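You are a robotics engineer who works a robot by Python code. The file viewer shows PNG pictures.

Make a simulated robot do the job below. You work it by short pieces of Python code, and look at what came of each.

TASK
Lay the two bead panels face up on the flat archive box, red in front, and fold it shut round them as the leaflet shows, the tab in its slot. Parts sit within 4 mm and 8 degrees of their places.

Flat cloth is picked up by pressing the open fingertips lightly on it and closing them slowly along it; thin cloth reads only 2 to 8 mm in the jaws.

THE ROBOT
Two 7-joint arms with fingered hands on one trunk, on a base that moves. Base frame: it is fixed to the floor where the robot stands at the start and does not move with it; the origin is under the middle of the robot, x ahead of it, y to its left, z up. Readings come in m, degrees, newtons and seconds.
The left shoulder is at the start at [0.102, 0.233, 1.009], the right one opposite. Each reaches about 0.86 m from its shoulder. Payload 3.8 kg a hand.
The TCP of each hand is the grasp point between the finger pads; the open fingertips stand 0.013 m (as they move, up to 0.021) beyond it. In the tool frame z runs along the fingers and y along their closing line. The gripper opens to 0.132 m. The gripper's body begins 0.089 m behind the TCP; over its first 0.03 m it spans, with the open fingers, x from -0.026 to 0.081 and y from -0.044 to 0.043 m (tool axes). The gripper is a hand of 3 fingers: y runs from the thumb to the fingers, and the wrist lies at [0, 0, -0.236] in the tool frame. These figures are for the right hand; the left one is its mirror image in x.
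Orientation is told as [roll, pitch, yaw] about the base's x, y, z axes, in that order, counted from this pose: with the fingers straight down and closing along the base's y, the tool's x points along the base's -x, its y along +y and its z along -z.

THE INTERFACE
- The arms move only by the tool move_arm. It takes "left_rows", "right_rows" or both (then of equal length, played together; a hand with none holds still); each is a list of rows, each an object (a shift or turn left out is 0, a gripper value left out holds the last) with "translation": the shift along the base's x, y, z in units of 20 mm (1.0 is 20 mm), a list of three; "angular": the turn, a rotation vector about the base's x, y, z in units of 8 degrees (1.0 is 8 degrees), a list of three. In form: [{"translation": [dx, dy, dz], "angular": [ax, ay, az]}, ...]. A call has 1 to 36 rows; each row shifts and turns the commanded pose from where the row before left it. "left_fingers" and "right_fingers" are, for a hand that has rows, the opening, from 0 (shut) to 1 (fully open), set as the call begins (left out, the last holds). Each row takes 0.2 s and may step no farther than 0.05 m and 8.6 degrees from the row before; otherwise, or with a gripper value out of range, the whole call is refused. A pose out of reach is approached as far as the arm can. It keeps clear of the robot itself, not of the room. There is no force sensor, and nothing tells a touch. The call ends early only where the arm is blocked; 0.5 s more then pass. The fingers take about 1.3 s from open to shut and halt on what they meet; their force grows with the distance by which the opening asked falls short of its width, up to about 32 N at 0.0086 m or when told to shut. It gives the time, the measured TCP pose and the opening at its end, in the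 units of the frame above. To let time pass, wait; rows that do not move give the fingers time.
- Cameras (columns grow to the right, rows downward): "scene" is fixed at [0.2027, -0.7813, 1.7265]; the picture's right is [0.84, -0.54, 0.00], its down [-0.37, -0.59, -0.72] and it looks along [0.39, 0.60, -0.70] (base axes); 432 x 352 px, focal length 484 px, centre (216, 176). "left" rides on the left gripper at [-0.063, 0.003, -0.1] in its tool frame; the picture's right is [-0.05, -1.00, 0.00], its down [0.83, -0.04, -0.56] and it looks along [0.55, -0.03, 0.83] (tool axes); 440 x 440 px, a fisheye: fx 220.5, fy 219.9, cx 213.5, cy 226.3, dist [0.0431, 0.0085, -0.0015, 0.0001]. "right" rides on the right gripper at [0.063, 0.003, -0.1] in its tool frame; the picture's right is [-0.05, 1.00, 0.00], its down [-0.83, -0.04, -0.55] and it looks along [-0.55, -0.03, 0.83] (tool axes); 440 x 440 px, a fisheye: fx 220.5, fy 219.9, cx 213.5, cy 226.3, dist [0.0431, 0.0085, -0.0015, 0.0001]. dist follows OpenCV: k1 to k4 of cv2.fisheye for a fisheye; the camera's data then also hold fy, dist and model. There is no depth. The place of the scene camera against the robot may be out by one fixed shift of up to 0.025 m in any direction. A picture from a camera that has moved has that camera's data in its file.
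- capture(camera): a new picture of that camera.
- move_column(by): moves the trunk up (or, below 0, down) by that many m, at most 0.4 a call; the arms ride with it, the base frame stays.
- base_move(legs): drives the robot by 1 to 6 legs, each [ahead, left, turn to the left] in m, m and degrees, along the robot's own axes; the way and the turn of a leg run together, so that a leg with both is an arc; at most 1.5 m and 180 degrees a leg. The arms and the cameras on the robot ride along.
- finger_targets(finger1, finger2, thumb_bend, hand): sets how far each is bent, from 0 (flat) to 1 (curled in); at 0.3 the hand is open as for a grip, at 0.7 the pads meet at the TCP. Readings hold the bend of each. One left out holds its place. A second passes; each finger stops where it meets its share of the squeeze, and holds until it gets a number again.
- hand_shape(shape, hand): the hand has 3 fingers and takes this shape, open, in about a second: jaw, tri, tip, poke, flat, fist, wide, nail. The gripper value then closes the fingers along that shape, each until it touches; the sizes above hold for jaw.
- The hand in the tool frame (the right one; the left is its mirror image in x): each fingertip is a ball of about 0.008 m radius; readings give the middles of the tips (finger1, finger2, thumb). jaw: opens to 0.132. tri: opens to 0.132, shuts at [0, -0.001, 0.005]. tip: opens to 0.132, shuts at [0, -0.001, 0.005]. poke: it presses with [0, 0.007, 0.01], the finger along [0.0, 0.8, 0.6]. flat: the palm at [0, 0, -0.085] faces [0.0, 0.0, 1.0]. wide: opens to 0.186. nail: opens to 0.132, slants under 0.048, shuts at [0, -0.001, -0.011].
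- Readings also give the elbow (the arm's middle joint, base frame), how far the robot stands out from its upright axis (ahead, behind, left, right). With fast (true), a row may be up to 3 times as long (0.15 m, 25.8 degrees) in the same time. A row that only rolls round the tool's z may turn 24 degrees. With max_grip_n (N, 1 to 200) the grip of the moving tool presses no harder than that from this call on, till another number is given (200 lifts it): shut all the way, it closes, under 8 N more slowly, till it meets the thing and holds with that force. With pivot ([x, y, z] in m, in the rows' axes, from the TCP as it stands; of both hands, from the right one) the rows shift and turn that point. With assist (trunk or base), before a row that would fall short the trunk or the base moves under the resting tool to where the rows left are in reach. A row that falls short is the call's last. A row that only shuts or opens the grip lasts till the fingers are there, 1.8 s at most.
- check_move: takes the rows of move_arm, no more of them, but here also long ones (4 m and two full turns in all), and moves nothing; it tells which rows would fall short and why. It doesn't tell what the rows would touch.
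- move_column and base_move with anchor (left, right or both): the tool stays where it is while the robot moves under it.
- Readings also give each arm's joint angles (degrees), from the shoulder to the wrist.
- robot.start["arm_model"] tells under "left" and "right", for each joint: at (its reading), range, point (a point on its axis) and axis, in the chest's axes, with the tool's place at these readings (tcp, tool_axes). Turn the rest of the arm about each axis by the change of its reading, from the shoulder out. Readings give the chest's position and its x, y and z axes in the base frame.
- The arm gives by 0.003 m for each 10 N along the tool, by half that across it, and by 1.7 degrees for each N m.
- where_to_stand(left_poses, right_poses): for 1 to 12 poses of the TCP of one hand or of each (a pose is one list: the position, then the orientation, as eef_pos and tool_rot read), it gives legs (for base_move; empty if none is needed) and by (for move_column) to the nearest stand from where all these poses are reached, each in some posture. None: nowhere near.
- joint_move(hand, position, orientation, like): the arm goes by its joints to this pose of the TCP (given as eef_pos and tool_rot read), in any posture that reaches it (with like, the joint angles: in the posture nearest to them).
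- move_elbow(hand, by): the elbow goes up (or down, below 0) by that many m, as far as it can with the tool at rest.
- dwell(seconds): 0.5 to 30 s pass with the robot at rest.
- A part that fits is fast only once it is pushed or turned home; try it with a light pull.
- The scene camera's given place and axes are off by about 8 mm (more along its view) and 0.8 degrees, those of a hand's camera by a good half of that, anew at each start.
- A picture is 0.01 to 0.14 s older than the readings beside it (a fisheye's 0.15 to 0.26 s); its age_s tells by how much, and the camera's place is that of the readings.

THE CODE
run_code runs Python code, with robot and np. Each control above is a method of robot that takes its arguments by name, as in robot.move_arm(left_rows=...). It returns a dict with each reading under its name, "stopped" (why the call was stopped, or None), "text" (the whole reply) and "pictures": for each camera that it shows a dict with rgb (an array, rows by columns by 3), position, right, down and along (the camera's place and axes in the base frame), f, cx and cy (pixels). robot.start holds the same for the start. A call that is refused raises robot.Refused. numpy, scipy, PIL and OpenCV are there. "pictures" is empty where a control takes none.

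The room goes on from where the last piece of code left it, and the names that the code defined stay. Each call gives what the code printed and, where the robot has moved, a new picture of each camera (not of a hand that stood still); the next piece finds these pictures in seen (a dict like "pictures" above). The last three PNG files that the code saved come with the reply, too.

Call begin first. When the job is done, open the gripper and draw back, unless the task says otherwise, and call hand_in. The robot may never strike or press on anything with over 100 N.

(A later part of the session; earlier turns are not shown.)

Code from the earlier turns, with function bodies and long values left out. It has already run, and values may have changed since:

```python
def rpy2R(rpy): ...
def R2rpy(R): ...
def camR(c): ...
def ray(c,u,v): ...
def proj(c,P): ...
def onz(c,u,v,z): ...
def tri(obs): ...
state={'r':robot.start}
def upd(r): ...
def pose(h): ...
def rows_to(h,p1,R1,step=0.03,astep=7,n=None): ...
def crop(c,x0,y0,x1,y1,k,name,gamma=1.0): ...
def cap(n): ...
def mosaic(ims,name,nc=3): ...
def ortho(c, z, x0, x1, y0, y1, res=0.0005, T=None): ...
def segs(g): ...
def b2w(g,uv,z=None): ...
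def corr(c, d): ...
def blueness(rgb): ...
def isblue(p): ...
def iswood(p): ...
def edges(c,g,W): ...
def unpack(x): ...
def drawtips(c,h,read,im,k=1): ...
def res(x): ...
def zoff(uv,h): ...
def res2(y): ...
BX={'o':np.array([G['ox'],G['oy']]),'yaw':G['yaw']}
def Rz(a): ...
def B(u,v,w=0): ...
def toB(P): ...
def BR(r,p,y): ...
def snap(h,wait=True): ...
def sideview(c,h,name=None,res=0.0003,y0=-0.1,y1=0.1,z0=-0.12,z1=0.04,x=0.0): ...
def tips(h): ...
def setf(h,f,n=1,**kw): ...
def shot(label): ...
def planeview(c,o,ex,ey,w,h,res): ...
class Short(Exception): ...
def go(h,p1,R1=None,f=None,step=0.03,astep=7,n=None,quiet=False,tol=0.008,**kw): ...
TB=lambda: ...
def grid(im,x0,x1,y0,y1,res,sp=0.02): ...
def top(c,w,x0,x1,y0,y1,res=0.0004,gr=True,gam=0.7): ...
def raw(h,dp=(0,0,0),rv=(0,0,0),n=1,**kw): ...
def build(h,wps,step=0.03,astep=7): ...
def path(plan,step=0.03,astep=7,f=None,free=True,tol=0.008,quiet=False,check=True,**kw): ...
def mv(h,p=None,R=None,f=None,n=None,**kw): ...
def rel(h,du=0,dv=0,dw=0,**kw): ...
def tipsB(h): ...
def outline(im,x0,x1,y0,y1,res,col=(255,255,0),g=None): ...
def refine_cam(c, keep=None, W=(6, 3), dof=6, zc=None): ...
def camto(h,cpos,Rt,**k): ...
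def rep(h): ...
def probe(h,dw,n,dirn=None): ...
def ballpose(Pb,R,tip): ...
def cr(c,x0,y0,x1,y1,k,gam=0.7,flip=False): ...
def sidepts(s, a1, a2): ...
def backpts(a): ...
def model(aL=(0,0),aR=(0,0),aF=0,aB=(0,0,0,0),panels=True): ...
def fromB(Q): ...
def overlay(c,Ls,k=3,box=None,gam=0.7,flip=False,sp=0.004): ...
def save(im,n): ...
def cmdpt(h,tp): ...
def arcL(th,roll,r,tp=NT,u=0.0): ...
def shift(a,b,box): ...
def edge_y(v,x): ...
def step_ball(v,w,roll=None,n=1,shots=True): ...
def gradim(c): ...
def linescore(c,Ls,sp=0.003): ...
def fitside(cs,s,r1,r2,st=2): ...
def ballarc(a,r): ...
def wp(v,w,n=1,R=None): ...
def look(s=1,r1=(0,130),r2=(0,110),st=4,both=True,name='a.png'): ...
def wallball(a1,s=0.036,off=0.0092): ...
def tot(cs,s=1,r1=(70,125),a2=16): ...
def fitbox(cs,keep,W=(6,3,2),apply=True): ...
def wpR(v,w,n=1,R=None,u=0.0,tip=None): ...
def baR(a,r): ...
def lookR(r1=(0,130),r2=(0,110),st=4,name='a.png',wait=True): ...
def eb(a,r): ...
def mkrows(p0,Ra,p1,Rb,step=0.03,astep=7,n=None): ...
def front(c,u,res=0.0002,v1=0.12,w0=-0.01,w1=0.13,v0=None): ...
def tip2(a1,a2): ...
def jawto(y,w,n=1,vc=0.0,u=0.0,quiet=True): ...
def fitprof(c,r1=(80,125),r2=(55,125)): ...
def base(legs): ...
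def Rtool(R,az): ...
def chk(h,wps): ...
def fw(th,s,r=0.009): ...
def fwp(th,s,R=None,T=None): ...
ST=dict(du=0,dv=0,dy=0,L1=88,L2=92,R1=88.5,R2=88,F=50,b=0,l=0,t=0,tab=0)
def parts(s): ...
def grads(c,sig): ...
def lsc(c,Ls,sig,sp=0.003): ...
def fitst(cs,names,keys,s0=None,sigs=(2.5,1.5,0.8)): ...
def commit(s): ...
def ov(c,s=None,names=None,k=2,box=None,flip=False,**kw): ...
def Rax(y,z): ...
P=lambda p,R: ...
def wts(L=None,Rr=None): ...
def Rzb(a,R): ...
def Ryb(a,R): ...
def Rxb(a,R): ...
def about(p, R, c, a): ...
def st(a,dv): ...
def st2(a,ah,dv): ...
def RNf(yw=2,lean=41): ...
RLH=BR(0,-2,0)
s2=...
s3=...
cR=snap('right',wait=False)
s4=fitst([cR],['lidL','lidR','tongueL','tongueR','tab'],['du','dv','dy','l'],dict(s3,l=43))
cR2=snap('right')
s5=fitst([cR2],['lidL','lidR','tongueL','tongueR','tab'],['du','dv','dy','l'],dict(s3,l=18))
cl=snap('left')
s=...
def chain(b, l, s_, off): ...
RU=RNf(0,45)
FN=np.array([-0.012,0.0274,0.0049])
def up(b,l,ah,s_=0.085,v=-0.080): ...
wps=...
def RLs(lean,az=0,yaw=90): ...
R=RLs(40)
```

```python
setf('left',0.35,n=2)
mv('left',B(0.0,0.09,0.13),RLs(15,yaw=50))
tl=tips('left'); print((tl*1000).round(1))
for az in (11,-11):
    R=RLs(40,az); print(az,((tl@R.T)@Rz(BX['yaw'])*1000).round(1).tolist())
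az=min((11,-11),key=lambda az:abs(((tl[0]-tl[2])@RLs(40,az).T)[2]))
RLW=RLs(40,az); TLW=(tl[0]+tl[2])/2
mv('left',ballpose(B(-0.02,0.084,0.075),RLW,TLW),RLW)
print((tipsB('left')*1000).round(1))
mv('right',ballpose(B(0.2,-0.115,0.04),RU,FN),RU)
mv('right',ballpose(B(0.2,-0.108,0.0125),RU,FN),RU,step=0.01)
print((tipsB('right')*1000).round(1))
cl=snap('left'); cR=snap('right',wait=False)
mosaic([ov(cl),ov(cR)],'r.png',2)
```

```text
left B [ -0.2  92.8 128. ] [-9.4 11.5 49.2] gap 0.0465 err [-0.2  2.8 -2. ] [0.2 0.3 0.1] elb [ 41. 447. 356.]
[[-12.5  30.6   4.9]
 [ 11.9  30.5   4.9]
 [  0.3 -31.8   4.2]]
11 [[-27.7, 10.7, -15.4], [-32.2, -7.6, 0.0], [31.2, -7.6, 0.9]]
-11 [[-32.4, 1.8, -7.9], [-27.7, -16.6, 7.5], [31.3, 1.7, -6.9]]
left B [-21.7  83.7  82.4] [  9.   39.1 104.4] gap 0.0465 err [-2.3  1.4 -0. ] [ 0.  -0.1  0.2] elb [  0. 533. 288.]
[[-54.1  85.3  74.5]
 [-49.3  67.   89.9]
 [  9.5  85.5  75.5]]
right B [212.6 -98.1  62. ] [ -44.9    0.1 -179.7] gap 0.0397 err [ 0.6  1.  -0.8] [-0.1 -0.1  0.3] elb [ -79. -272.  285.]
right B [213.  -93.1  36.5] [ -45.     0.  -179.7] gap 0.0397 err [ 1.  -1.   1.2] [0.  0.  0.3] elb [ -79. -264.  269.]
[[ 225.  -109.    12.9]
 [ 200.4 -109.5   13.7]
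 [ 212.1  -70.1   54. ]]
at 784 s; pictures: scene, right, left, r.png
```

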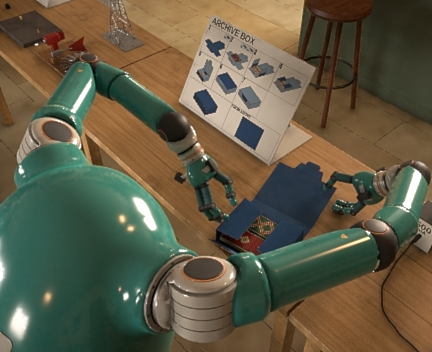

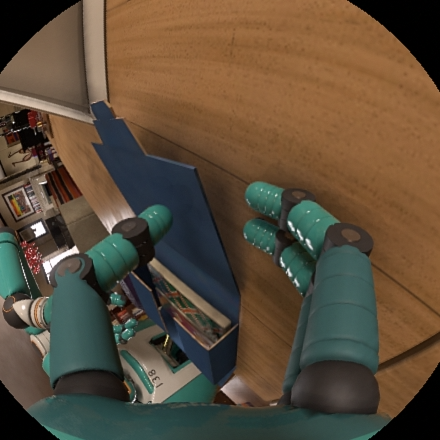

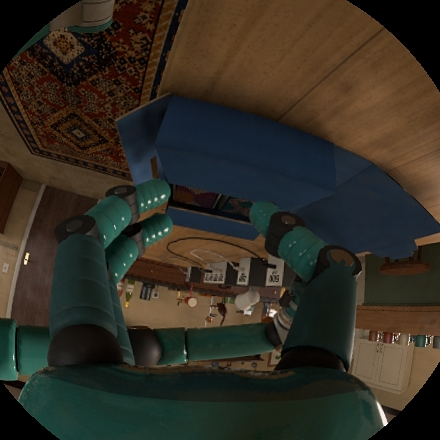

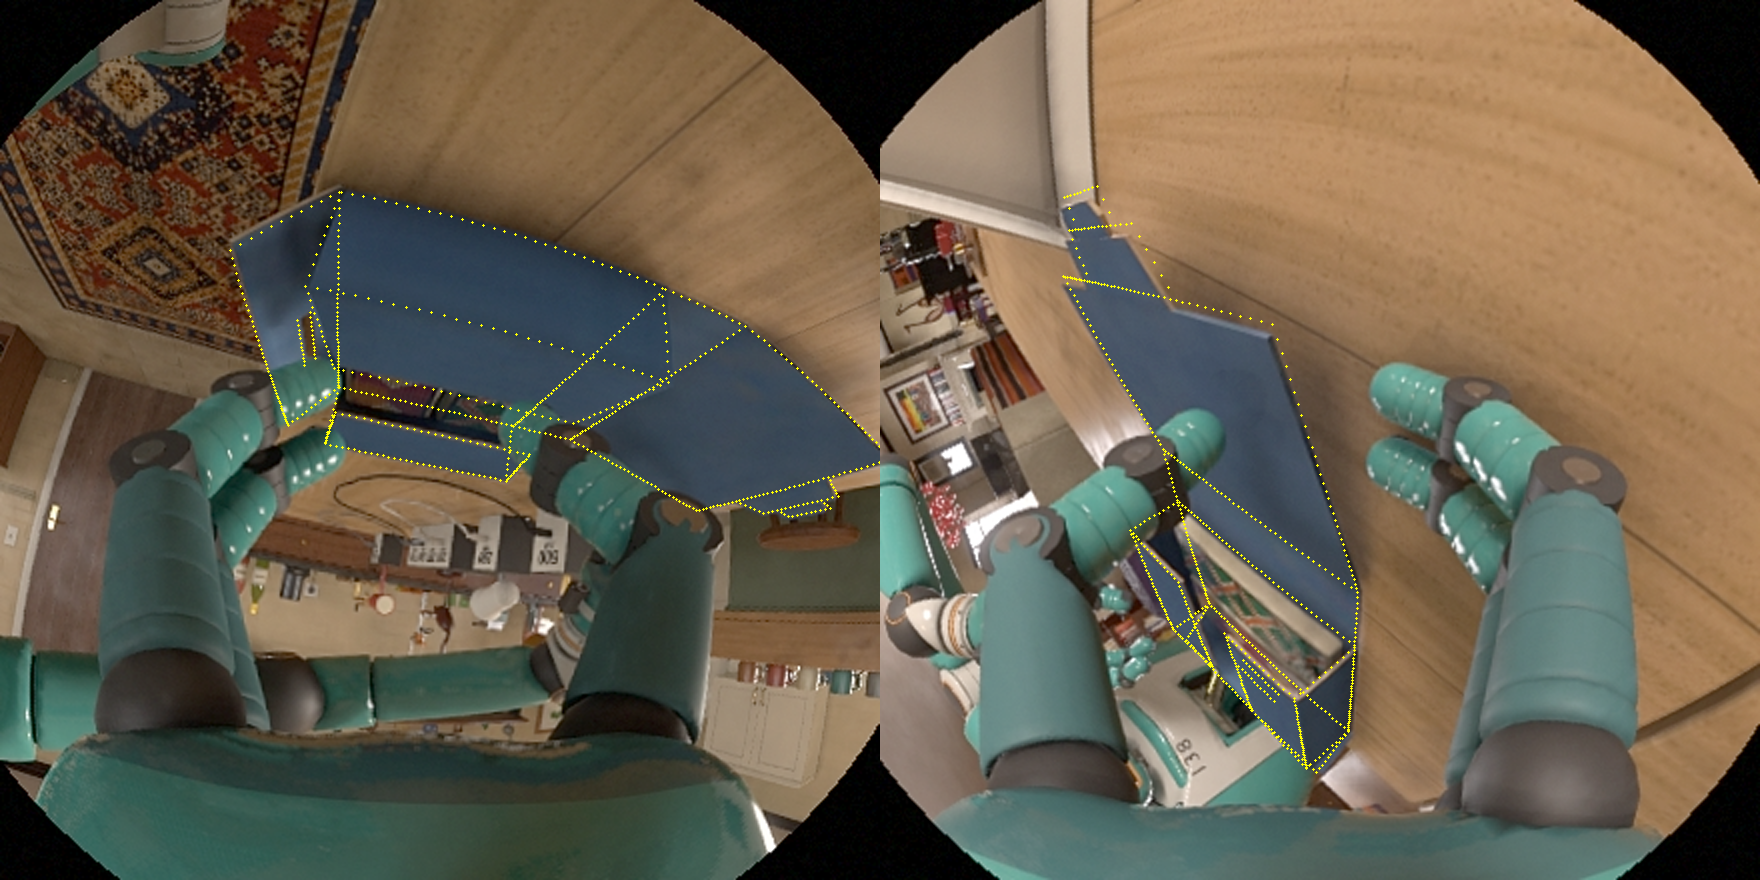

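```python
mv('left',ballpose(B(-0.015,0.0835,0.058),RLW,TLW),RLW,step=0.01)
probe('left',-0.0018,4)
print((tipsB('left')*1000).round(1))
mv('right',ballpose(B(0.2,-0.079,0.0125),RU,FN),RU,step=0.008)
pl=[up(0,15,6,v=-0.079)+(2,)]+[up(b,l,ah,v=-0.079)+(1,) for b,l,ah in ((3,17,10),(7,20,16),(11,23,22),(16,26,29),(22,28,36),(28,29,42),(34,30,48),(40,30,54))]
path({'right':pl},free=False)
rep('left')
cl=snap('left'); cR=snap('right',wait=False)
s=fitst([cl],['Lwbot','Lwf','backL','lidL','lidR','front'],['du','dv','dy','b','l'],dict(ST,b=40,l=30))
mosaic([ov(cl,s),ov(cR,s)],'r.png',2)
```

```text
left B [-14.1  81.9  65.2] [  9.   39.1 104.1] gap 0.0465 err [ 0.3  0.2 -0.2] [ 0.  -0.1 -0.1] elb [ -1. 529. 277.]
cmd [-14.3  81.8  63.5] err [-0.4 -0.8  0.7] [-0.1 -0.2  0.2] tips [[30.6, 4.9], [30.5, 4.9], [-31.8, 4.2]] [0.56, 0.56, 0.56]
cmd [-14.3  81.8  61.7] err [-0.5 -0.5  1.4] [-0.2 -0.3  0.1] tips [[30.6, 4.9], [30.5, 4.9], [-31.8, 4.2]] [0.56, 0.56, 0.56]
cmd [-14.3  81.8  59.9] err [ 0.  -1.4  2.7] [-0.1 -0.4  0.1] tips [[30.6, 4.9], [30.5, 4.9], [-30.5, 3.7]] [0.56, 0.56, 0.57]
cmd [-14.3  81.8  58.1] err [-0.2 -0.7  4.1] [-0.3 -0.6  0. ] tips [[30.6, 4.9], [30.5, 4.9], [-32.1, 4.7]] [0.56, 0.56, 0.56]
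[[-46.9  82.9  53.9]
 [-42.3  64.6  69.5]
 [ 17.   82.7  55.1]]
right B [212.5 -63.1  35.4] [-44.9  -0.1 179.7] gap 0.0397 err [ 0.5 -0.   0.1] [-0.1  0.1 -0.3] elb [ -80. -263.  272.]
right B [128.6 -63.9 131.8] [ -44.6   54.3 -179.7] gap 0.0404 err [ 0.3 -0.8  0.5] [-0.2 -0.3 -0. ] elb [-231. -405.  312.]
left B [-14.6  81.1  61.9] [  8.5  39.5 103.8] gap 0.0457 err [-0.2 -0.7  3.8] [-0.3 -0.5 -0. ] elb [  1. 530. 273.]
{'du': -0.5, 'dv': 3.2, 'dy': -1.4, 'b': 32.5, 'l': 38.7}
at 792 s; pictures: scene, right, left, r.png
```

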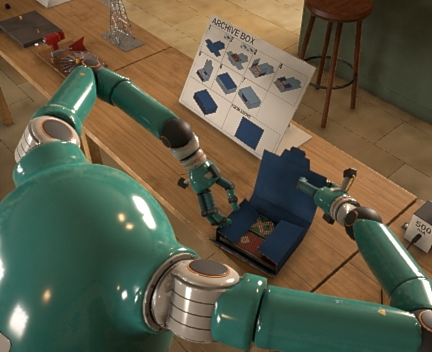

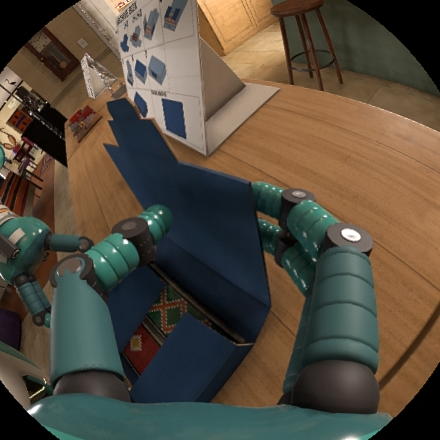

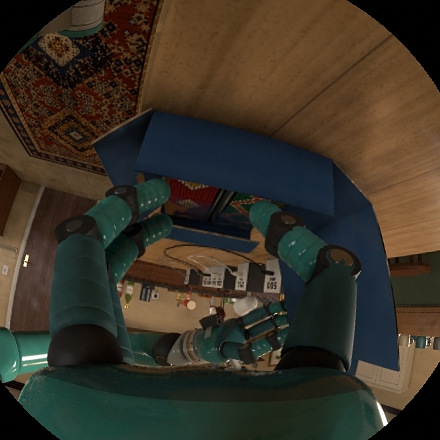

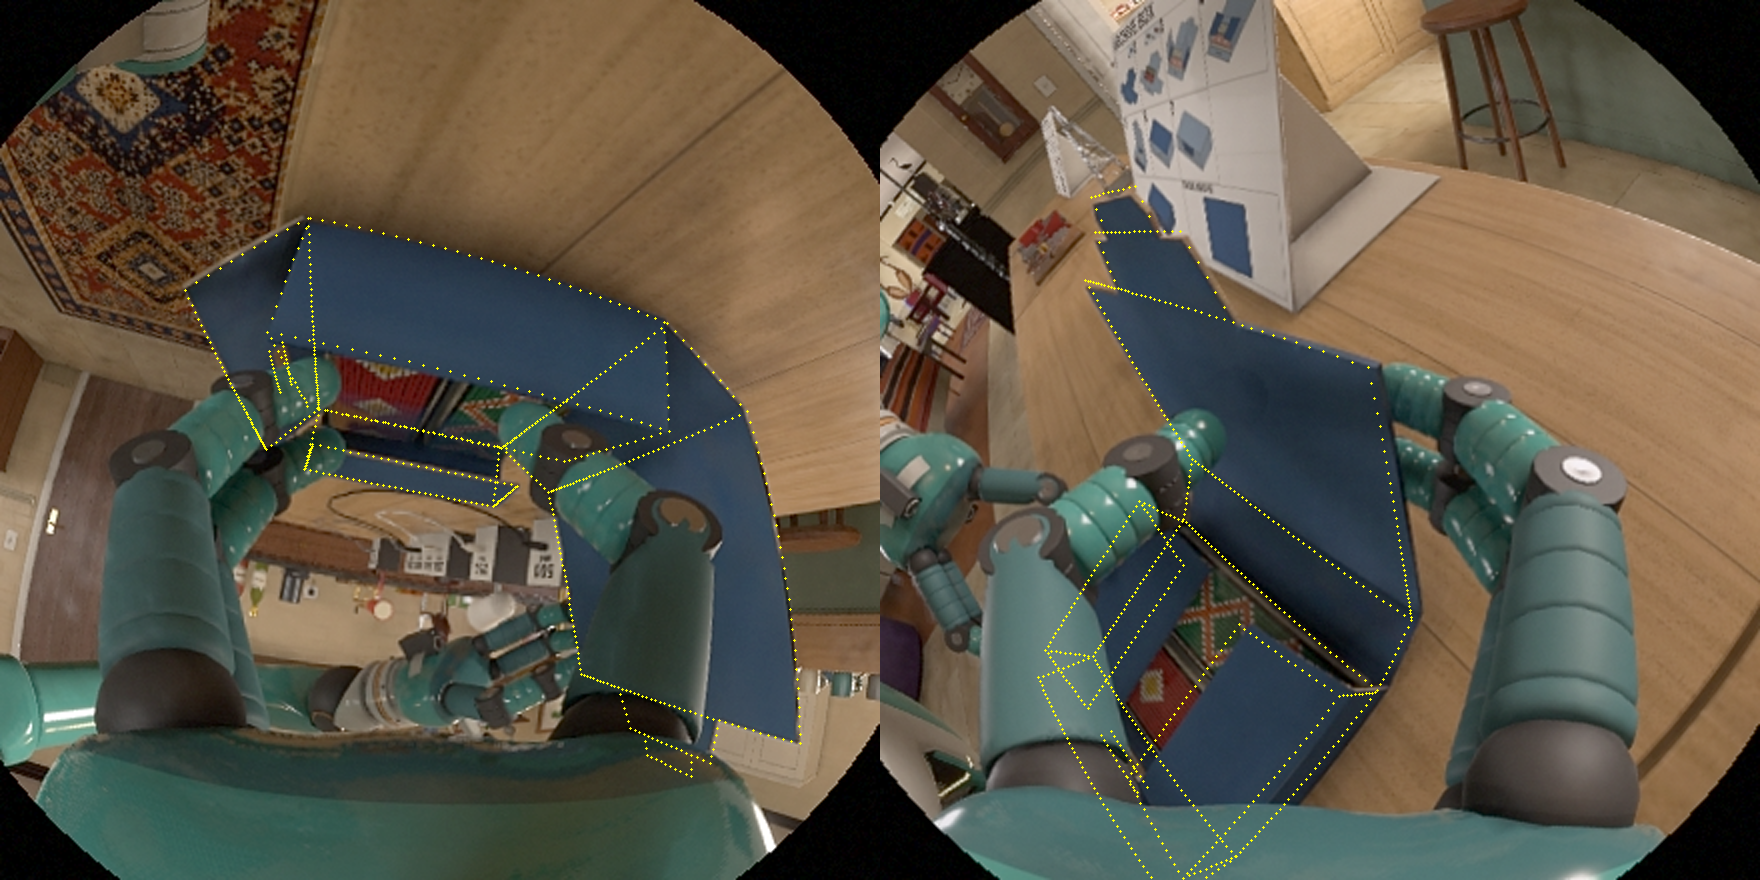

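```python
commit(dict(s,du=-1.5,dv=0,dy=-1.4)); RU=RNf(0,45)
pl=[up(b,l,ah,s_=sv,v=-0.076)+(1,) for b,l,ah,sv in ((38,37,60,0.087),(44,36,66,0.088),(50,36,72,0.089),(56,36,78,0.09),(61,36,83,0.091),(66,36,88,0.092))]
path({'right':pl},free=False)
rep('left')
cl=snap('left'); cR=snap('right',wait=False)
s=fitst([cl],['Lwbot','Lwf','backL','lidL','lidR','front'],['du','dv','dy','b','l'],dict(ST,b=62,l=40,dv=3,du=1))
mosaic([ov(cl,s),ov(cR,s)],'r.png',2)
```

```text
right B [ 51.9 -60.3 149.8] [ -43.5   87.8 -178.9] gap 0.0397 err [-0.6 -0.2  1. ] [-0.1  0.2 -0.4] elb [-277. -430.  304.]
left B [-15.   80.7  61.9] [  8.6  39.4 105.1] gap 0.0461 err [-0.2 -0.8  3.8] [-0.2 -0.4 -0.2] elb [-10. 527. 276.]
{'du': 1.7, 'dv': 4.0, 'dy': 0.5, 'b': 66.6, 'l': 37.6}
at 794 s; pictures: scene, right, r.png
```

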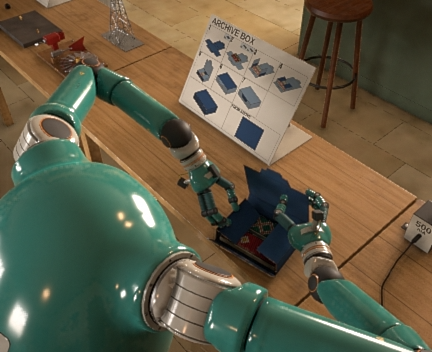

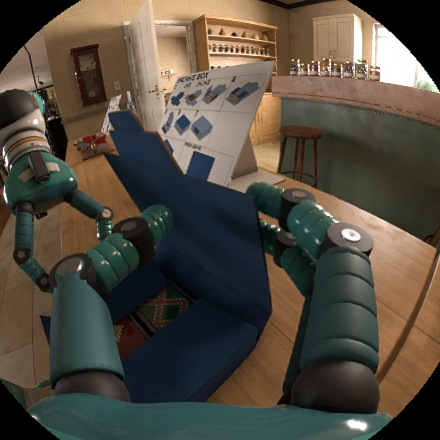

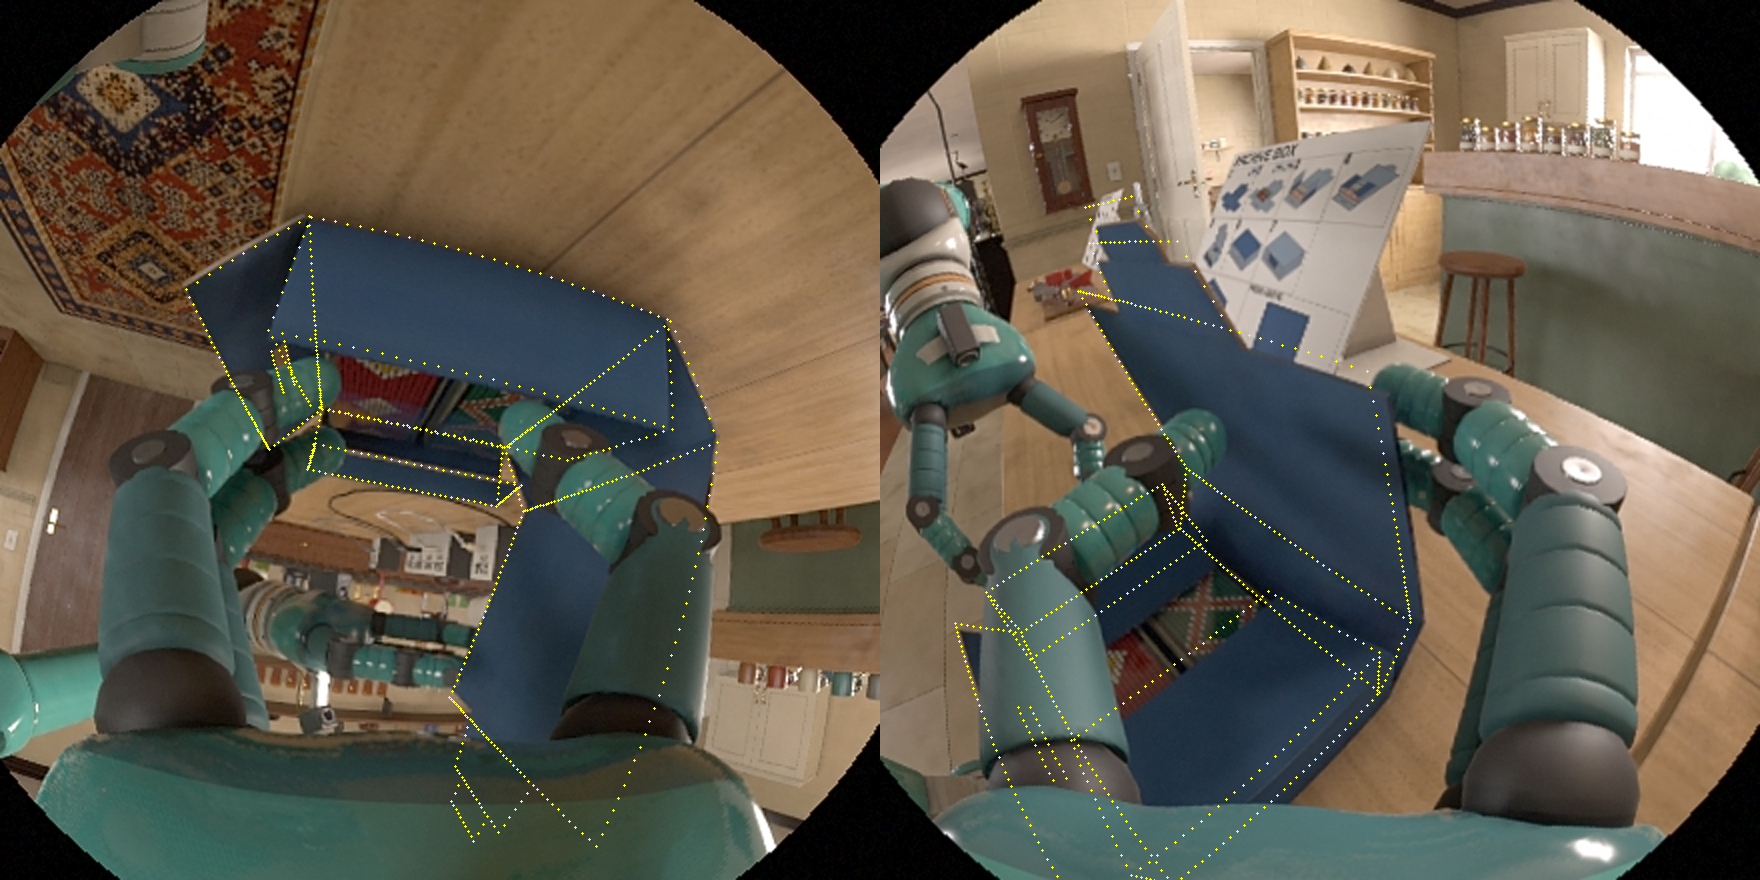

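```python
pl=[up(b,l,ah,s_=sv,v=-0.076)+(1,) for b,l,ah,sv in ((71,36,92,0.093),(76,36,96,0.094),(81,36,100,0.095),(86,37,103,0.0955),(90,38,106,0.096))]
path({'right':pl},free=False)
rep('left'); print((tipsB('right')*1000).round(1))
cl=snap('left'); cR=snap('right',wait=False)
s=fitst([cl],['Lwbot','Lwf','backL','lidL','lidR','front'],['du','dv','dy','b','l'],dict(ST,b=88,l=40,dv=3,du=1))
mosaic([ov(cl,s),ov(cR,s)],'r.png',2)
```

```text
right B [-12.7 -61.1 134.1] [135.5  74.1   0.3] gap 0.0401 err [-1.4 -1.  -0.5] [ 0.1  0.1 -0.2] elb [-296. -434.  267.]
left B [-14.8  80.8  61.7] [  8.6  39.4 105.1] gap 0.0461 err [ 0.  -0.7  3.6] [-0.2 -0.4 -0.2] elb [-10. 527. 276.]
[[  6.7 -77.2 152. ]
 [ 12.2 -76.9 129. ]
 [-29.2 -38.1 128.6]]
{'du': 1.9, 'dv': 4.6, 'dy': 0.5, 'b': 92.6, 'l': 37.3}
at 796 s; pictures: scene, right, r.png
```

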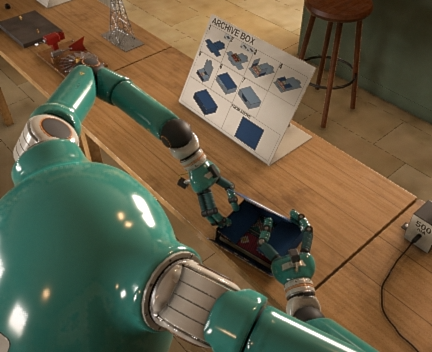

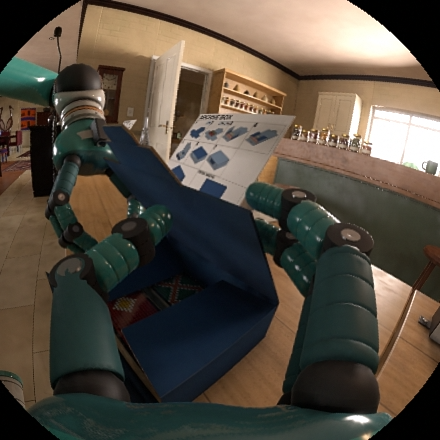

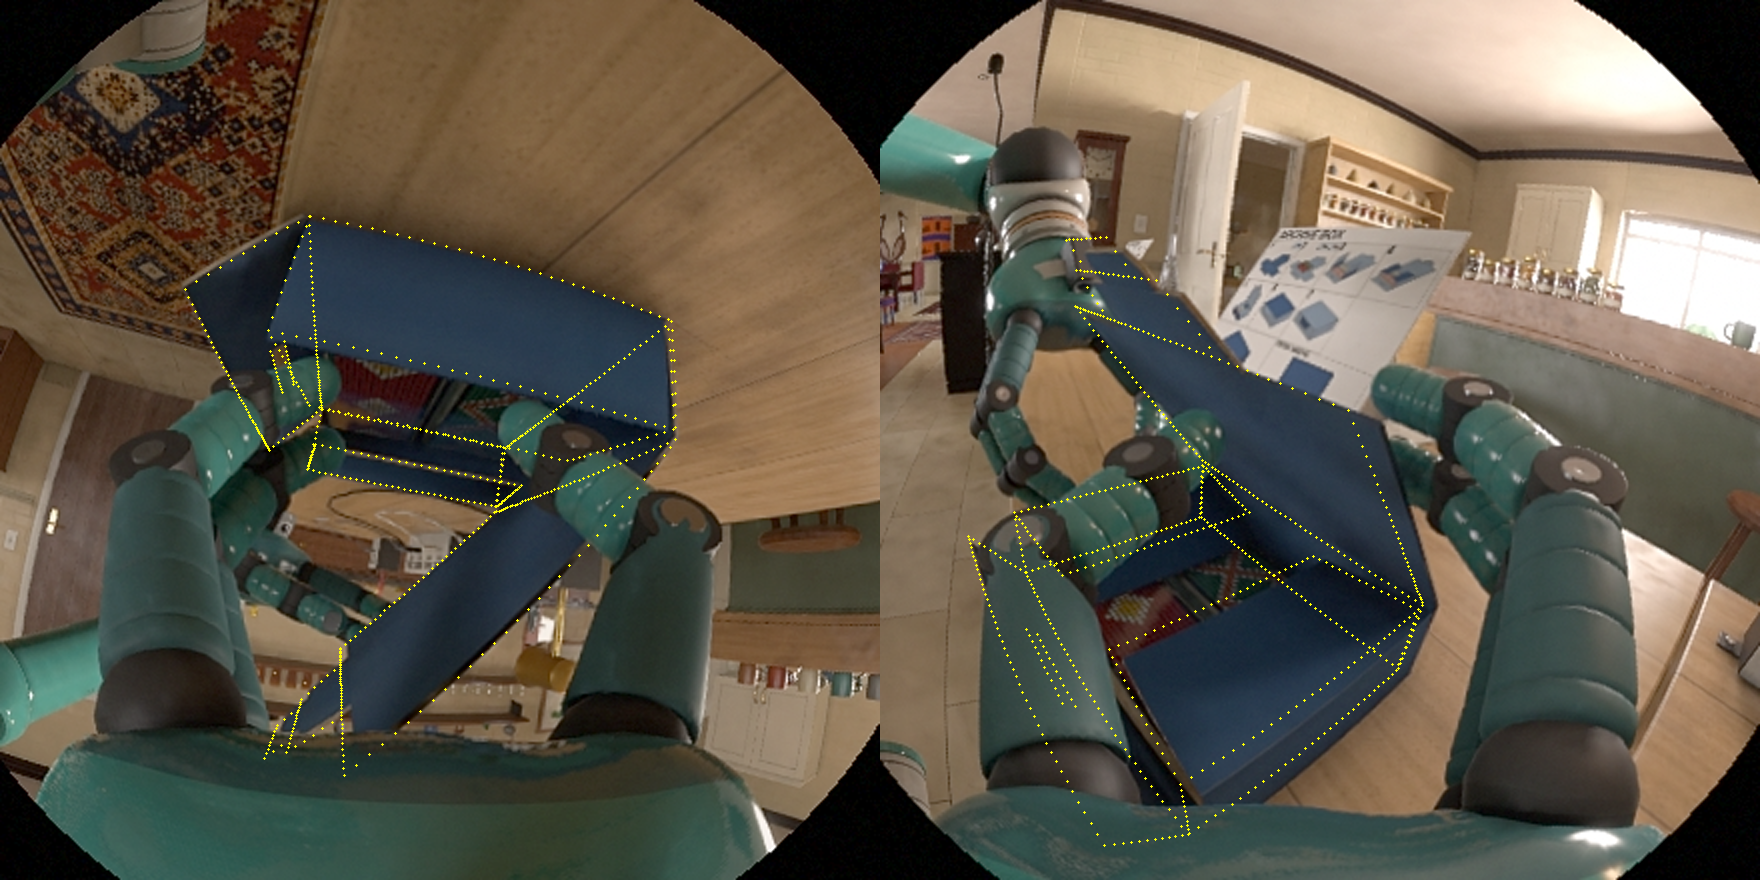

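```python
upd(robot.dwell(seconds=30)); upd(robot.dwell(seconds=30))
cl=snap('left',wait=False)
s=fitst([cl],['Lwbot','Lwf','backL','lidL','lidR','front'],['du','dv','dy','b','l'],dict(s))
pl=[up(b,l,ah,s_=sv,v=-0.076)+(1,) for b,l,ah,sv in ((86,36,102,0.096),(82,33,97,0.096),(78,30,91,0.096),(74,27,85,0.096),(70,24,79,0.096),(66,21,73,0.096),(62,18,67,0.096),(58,15,62,0.096))]
path({'right':pl},free=False)
cl2=snap('left'); cR=snap('right',wait=False)
s2=fitst([cl2],['Lwbot','Lwf','backL','lidL','lidR','front'],['du','dv','dy','b','l'],dict(s,b=66,l=18))
mosaic([ov(cl,s),ov(cl2,s2),ov(cR,s2)],'r.png',3)
```

```text
{'du': 0.5, 'dv': 8.2, 'dy': -0.2, 'b': 93.4, 'l': 34.9}
right B [113.  -59.1 151.8] [-44.9  61.8 180. ] gap 0.0402 err [-0.2  1.   0.3] [-0.   0.2 -0.1] elb [-237. -418.  338.]
{'du': 0.4, 'dv': 8.1, 'dy': -0.2, 'b': 59.1, 'l': 22.5}
at 859 s; pictures: scene, right
```

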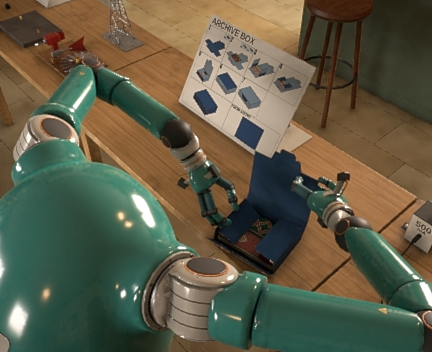

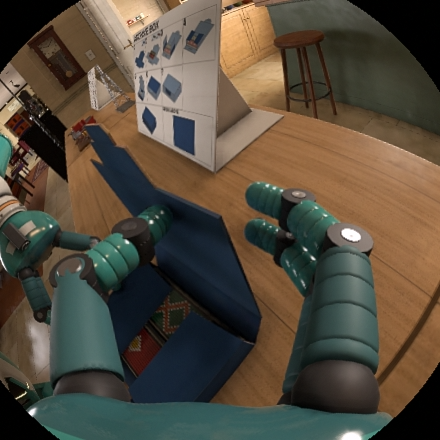

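```python
tb=tipsB('right'); ps=backpts((s2['b'],s2['l'],0,0)); t=np.radians(s2['b']+s2['l']); n=np.array([np.sin(t),-np.cos(t)])
print((tb*1000).round(1), ((tb[:,[0,2]]-ps[1])@n*1000).round(1))
rel('right',du=-0.006,n=2)
rel('right',dv=-0.07,step=0.015)
cl2=snap('left'); cR=snap('right',wait=False)
s2=fitst([cl2],['Lwbot','Lwf','backL','lidL','lidR','front'],['du','dv','dy','b','l'],dict(s2))
mosaic([ov(cl2,s2),ov(cR,s2)],'r.png',2)
```

```text
[[139.3 -75.2 151.3]
 [127.9 -75.2 130.1]
 [ 97.2 -36.2 159.4]] [ 32.5  24.3 -10.3]
right B [107.7 -59.3 151.8] [ -44.9   62.  -179.9] gap 0.0402 err [0.5 0.8 0.3] [-0. -0. -0.] elb [-242. -420.  341.]
right B [ 106.5 -130.2  150.9] [ -44.8   61.9 -179.8] gap 0.0402 err [-0.9 -0.4 -0.7] [-0.1  0.1  0. ] elb [-300. -432.  285.]
{'du': 0.2, 'dv': 8.7, 'dy': -0.3, 'b': 58.6, 'l': 23.1}
at 861 s; pictures: scene, right, r.png
```

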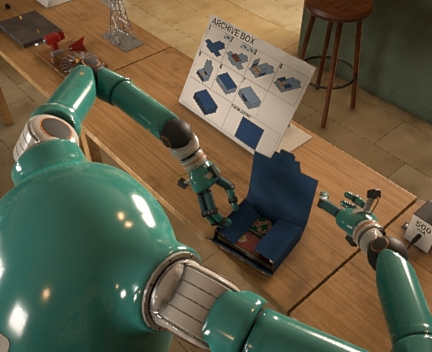

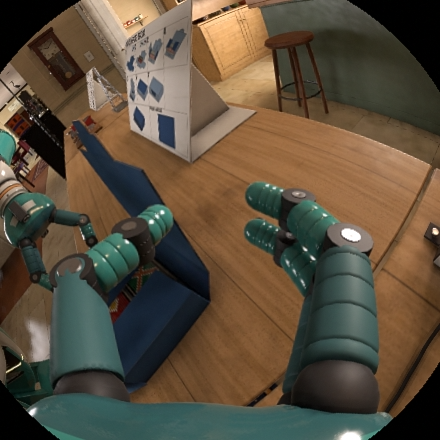

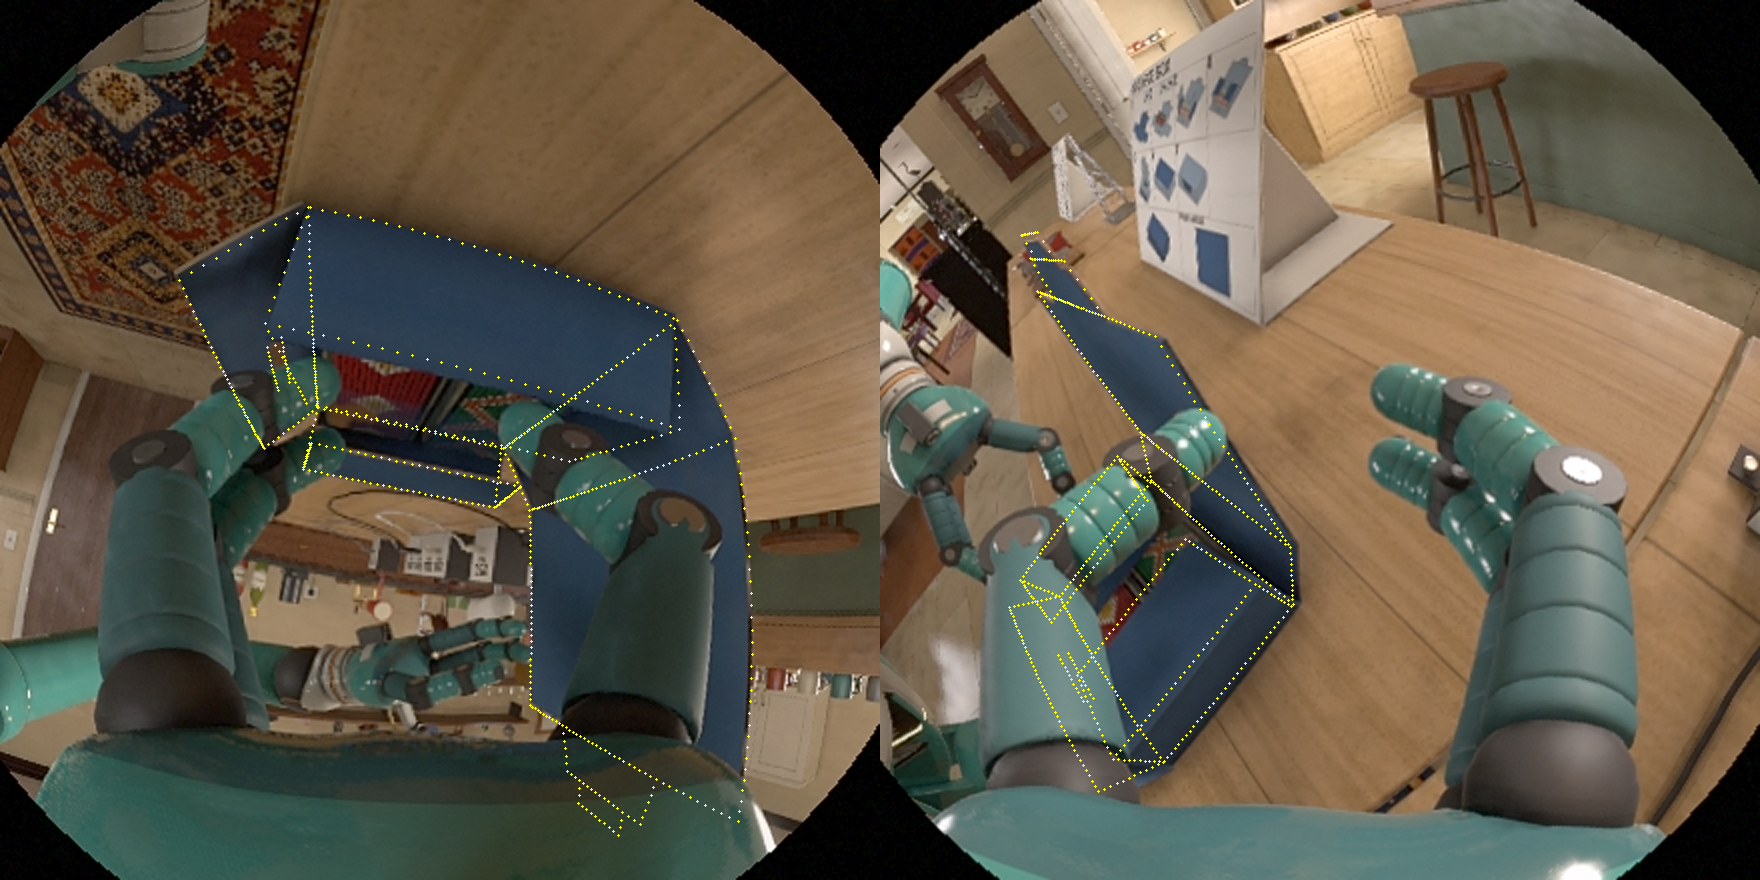

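```python
rel('left',dv=0.004,dw=0.012,n=4,free=False)
rel('left',dv=0.02,dw=0.04,n=4)
cl=snap('left')
mv('left',B(-0.03,0.10,0.13),RLs(25,yaw=70))
cl3=snap('left')
nm=['Lwbot','Lwf','Lwb','Lflap','Rflap','backL','lidL','lidR','front']
s=fitst([cl,cl3],nm,['du','dv','dy','b','l','L1','L2','R1','R2','F'],dict(s2,dv=6))
mosaic([ov(cl,s),ov(cl3,s)],'r.png',2)
```

```text
left B [-14.5  84.2  69.1] [  9.   39.1 105.6] gap 0.0458 err [ 0.4 -1.3 -1. ] [ 0. -0.  0.] elb [-14. 534. 282.]
left B [-15.6 103.7 109.2] [  8.9  39.2 105.6] gap 0.0458 err [-0.8 -1.7 -0.9] [-0.  -0.1  0.1] elb [-23. 553. 314.]
left B [-30.   98.6 130.6] [-8.7 23.3 68.1] gap 0.0458 err [-0.  -1.4  0.6] [ 0.2  0.3 -0.2] elb [ 12. 493. 345.]
{'du': 1.6, 'dv': 10.2, 'dy': 0.6, 'b': 60.4, 'l': 21.5, 'L1': 93.3, 'L2': 91.0, 'R1': 90.7, 'R2': 92.4, 'F': 48.7}
at 866 s; pictures: scene, left, r.png
```

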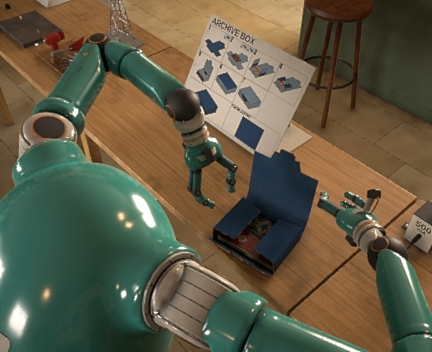

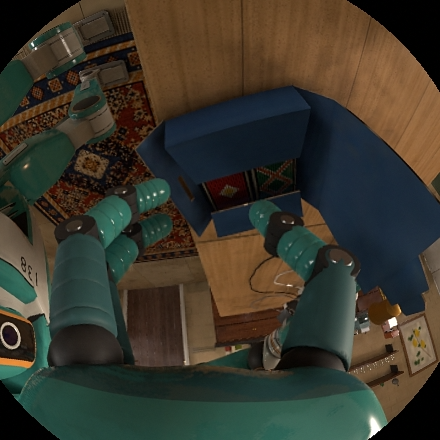

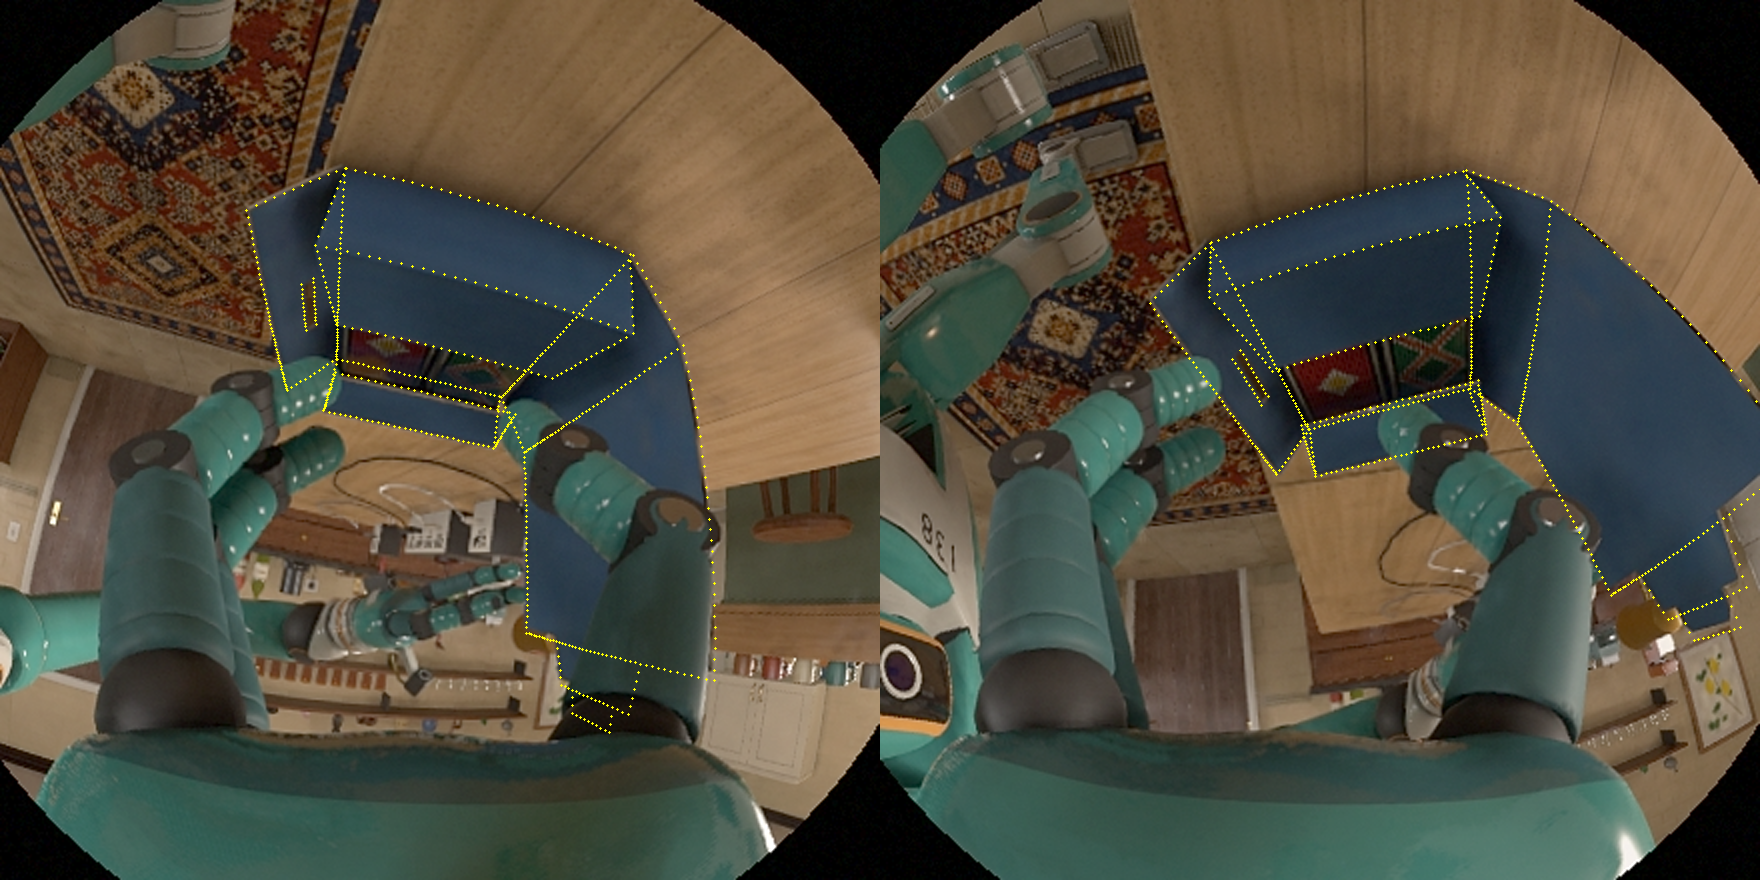

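```python
commit(s); print(BX)
def RSq(lean,az=0): return Rtool(Rxb(-lean,BR(0,0,-90)),az)
print((np.array([RSq(65)[:,i]@Rz(BX['yaw']) for i in range(3)])).round(2))
print(chk('left',[(B(-0.04,0.16,0.14),Rxb(-20,BR(0,0,0))),(B(-0.02,0.16,0.12),RSq(35)),(B(0,0.14,0.06),RSq(65)),(B(0,0.075,0.026),RSq(65)),(B(0.04,0.075,0.026),Rzb(-10,RSq(65)))])[:300])
mv('left',B(-0.04,0.16,0.14),Rxb(-20,BR(0,0,0)))
mv('left',B(-0.02,0.16,0.12),RSq(35))
mv('left',B(-0.01,0.16,0.09),RSq(50))
```

```text
{'o': array([ 0.6827, -0.205 ]), 'yaw': np.float64(20.312002634826474)}
[[-0.    0.42 -0.91]
 [ 1.    0.   -0.  ]
 [-0.   -0.91 -0.42]]
every row is in reach
left fingertips at the last pose, as now bent (base frame): [[0.727, -0.124, 0.795], [0.725, -0.115, 0.773], [0.664, -0.13, 0.784]]
left B [-40.6 159.7 140.8] [-20.    0.1  -0.3] gap 0.0456 err [-0.6 -0.3  0.8] [ 0.   0.1 -0.3] elb [-21. 540. 367.]
left B [-19.3 159.6 120.5] [ -0.1 -34.9 -90. ] gap 0.0456 err [ 0.7 -0.4  0.5] [ 0.1  0.1 -0.1] elb [-67. 568. 202.]
left B [-10.8 159.8  89.5] [ -0.2 -49.9 -90. ] gap 0.0456 err [-0.8 -0.2 -0.5] [ 0.1  0.1 -0.2] elb [-136.  601.  165.]
at 873 s; pictures: scene, left
```

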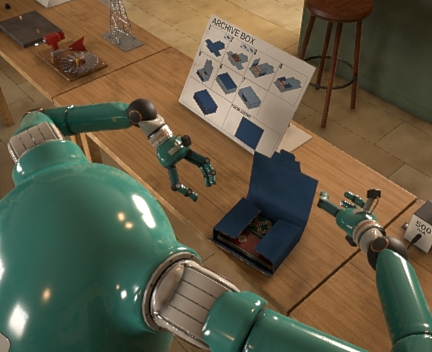

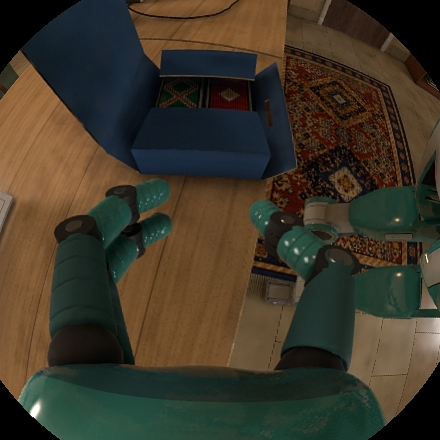

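```python
r=upd(robot.move_elbow(hand='left',by=0.12)); rep('left')
upd(robot.hand_shape(shape='wide',hand='left'))
WT={}
for f in (0.6,0.7,0.8,0.9,1.0):
    setf('left',f,n=2); WT[f]=tips('left'); print(f,(tips('left')*1000).round(1).tolist(),state['r']['left_finger_gap'])
RQ=RSq(62)
def wmid(f):
    fs=sorted(WT); T=np.array([[np.interp(f,fs,[WT[k][i][j] for k in fs]) for j in range(3)] for i in range(3)])
    return np.array([0,0,(T[0,2]+T[1,2])/4+T[2,2]/2])
mv('left',ballpose(B(0.001,0.125,0.045),RQ,wmid(1)),RQ)
mv('left',ballpose(B(0.001,0.105,0.026),RQ,wmid(1)),RQ,step=0.01)
print((tipsB('left')*1000).round(1))
cl=snap('left')
nm=['Lwbot','Lwf','Lwb','Lflap','Rflap','backL','lidL','front']
s=fitst([cl],nm,['du','dv','dy','b','l','F'])
save(ov(cl,s),'l.png')
```

```text
left B [-11.3 159.6  89.3] [ -0.2 -49.9 -90. ] gap 0.0456 err [-1.  -0.3 -0.5] [ 0.1  0.1 -0.1] elb [-108.  619.  274.]
0.6 [[-12.2, 62.4, 6.3], [12.9, 63.9, 4.7], [-0.1, -65.0, 4.0]] 0.1114
0.7 [[-12.3, 73.0, 6.5], [12.2, 73.2, 5.4], [0.3, -75.5, 4.3]] 0.131
0.8 [[-12.5, 82.4, 0.3], [12.0, 81.7, 0.1], [0.6, -84.6, -0.7]] 0.1468
0.9 [[-11.9, 91.4, -6.5], [11.6, 90.8, -6.2], [0.2, -92.2, -8.1]] 0.1694
1.0 [[-11.8, 102.3, -13.3], [11.3, 99.3, -11.4], [-0.3, -101.8, -15.6]] 0.1849
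left B [  1.4 112.9  38.6] [ -0.3 -62.  -89.8] gap 0.1849 err [0.4 0.3 0.2] [-0.   0.1 -0.1] elb [-112.  595.  193.]
left B [ 2.  93.1 17.5] [ -0.2 -62.  -89.8] gap 0.1849 err [ 1.   0.4 -1.9] [-0.   0.1  0. ] elb [-100.  579.  170.]
[[104.3  99.3  34. ]
 [101.2 108.5  12.7]
 [-99.8 106.7  25.3]]
{'du': -2.6, 'dv': -3.6, 'dy': 0.4, 'b': 57.1, 'l': 24.9, 'F': 39.6}
at 884 s; pictures: scene, left, l.png
```

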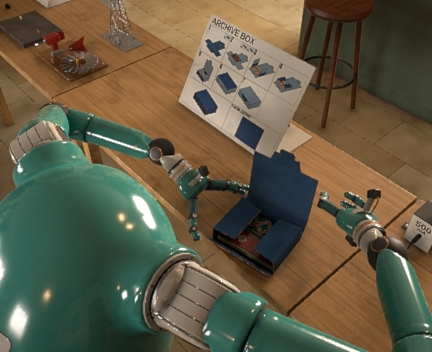

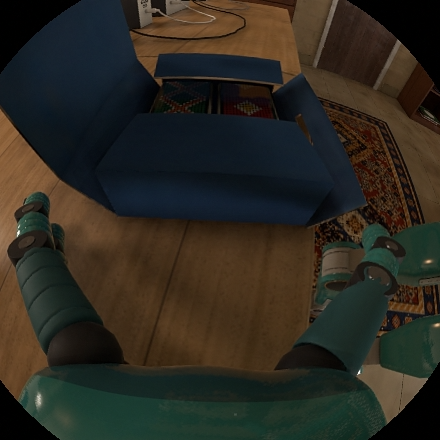

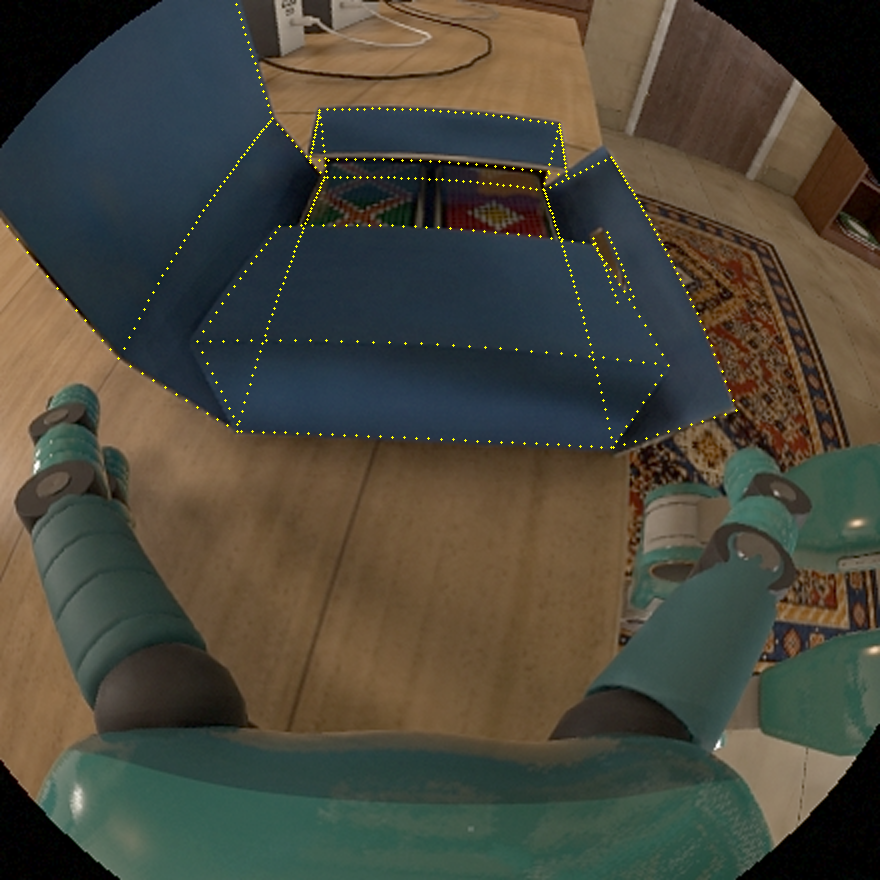

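```python
def Rv(a,R): return Ryb(a,R)
def sq(f,v,w,tilt,u=-0.001):
    R=Ryb(-tilt,RQ); return ballpose(B(u,v,w),R,wmid(f)),R
p,R=sq(1,0.103,0.0215,3.2); mv('left',p,R); print((tipsB('left')*1000).round(1))
p,R=sq(1,0.071,0.0215,3.2); mv('left',p,R,step=0.005); print((tipsB('left')*1000).round(1))
cl=snap('left')
s=fitst([cl],nm,['du','dv','dy','b','l','F'],s)
save(ov(cl,s),'l.png')
```

```text
left B [ 0.3 90.5 14. ] [  7.1 -61.8 -96.1] gap 0.1849 err [ 0.9 -0.1 -0.9] [ 0.  -0.1  0.2] elb [-106.  580.  163.]
[[ 101.4   97.    36.6]
 [  99.6  106.2   15.2]
 [-101.9  103.9   15.6]]
left B [-2.5 56.9 15. ] [  7.1 -61.8 -96.1] gap 0.1849 err [-1.9 -1.8  0.1] [ 0.  -0.1  0.2] elb [-95. 557. 141.]
[[  99.6   63.1   37.4]
 [  96.9   72.5   16.2]
 [-104.6   70.2   16.6]]
{'du': -5.7, 'dv': -11.8, 'dy': -1.4, 'b': 68.4, 'l': 22.0, 'F': 52.2}
at 887 s; pictures: scene, left, l.png
```

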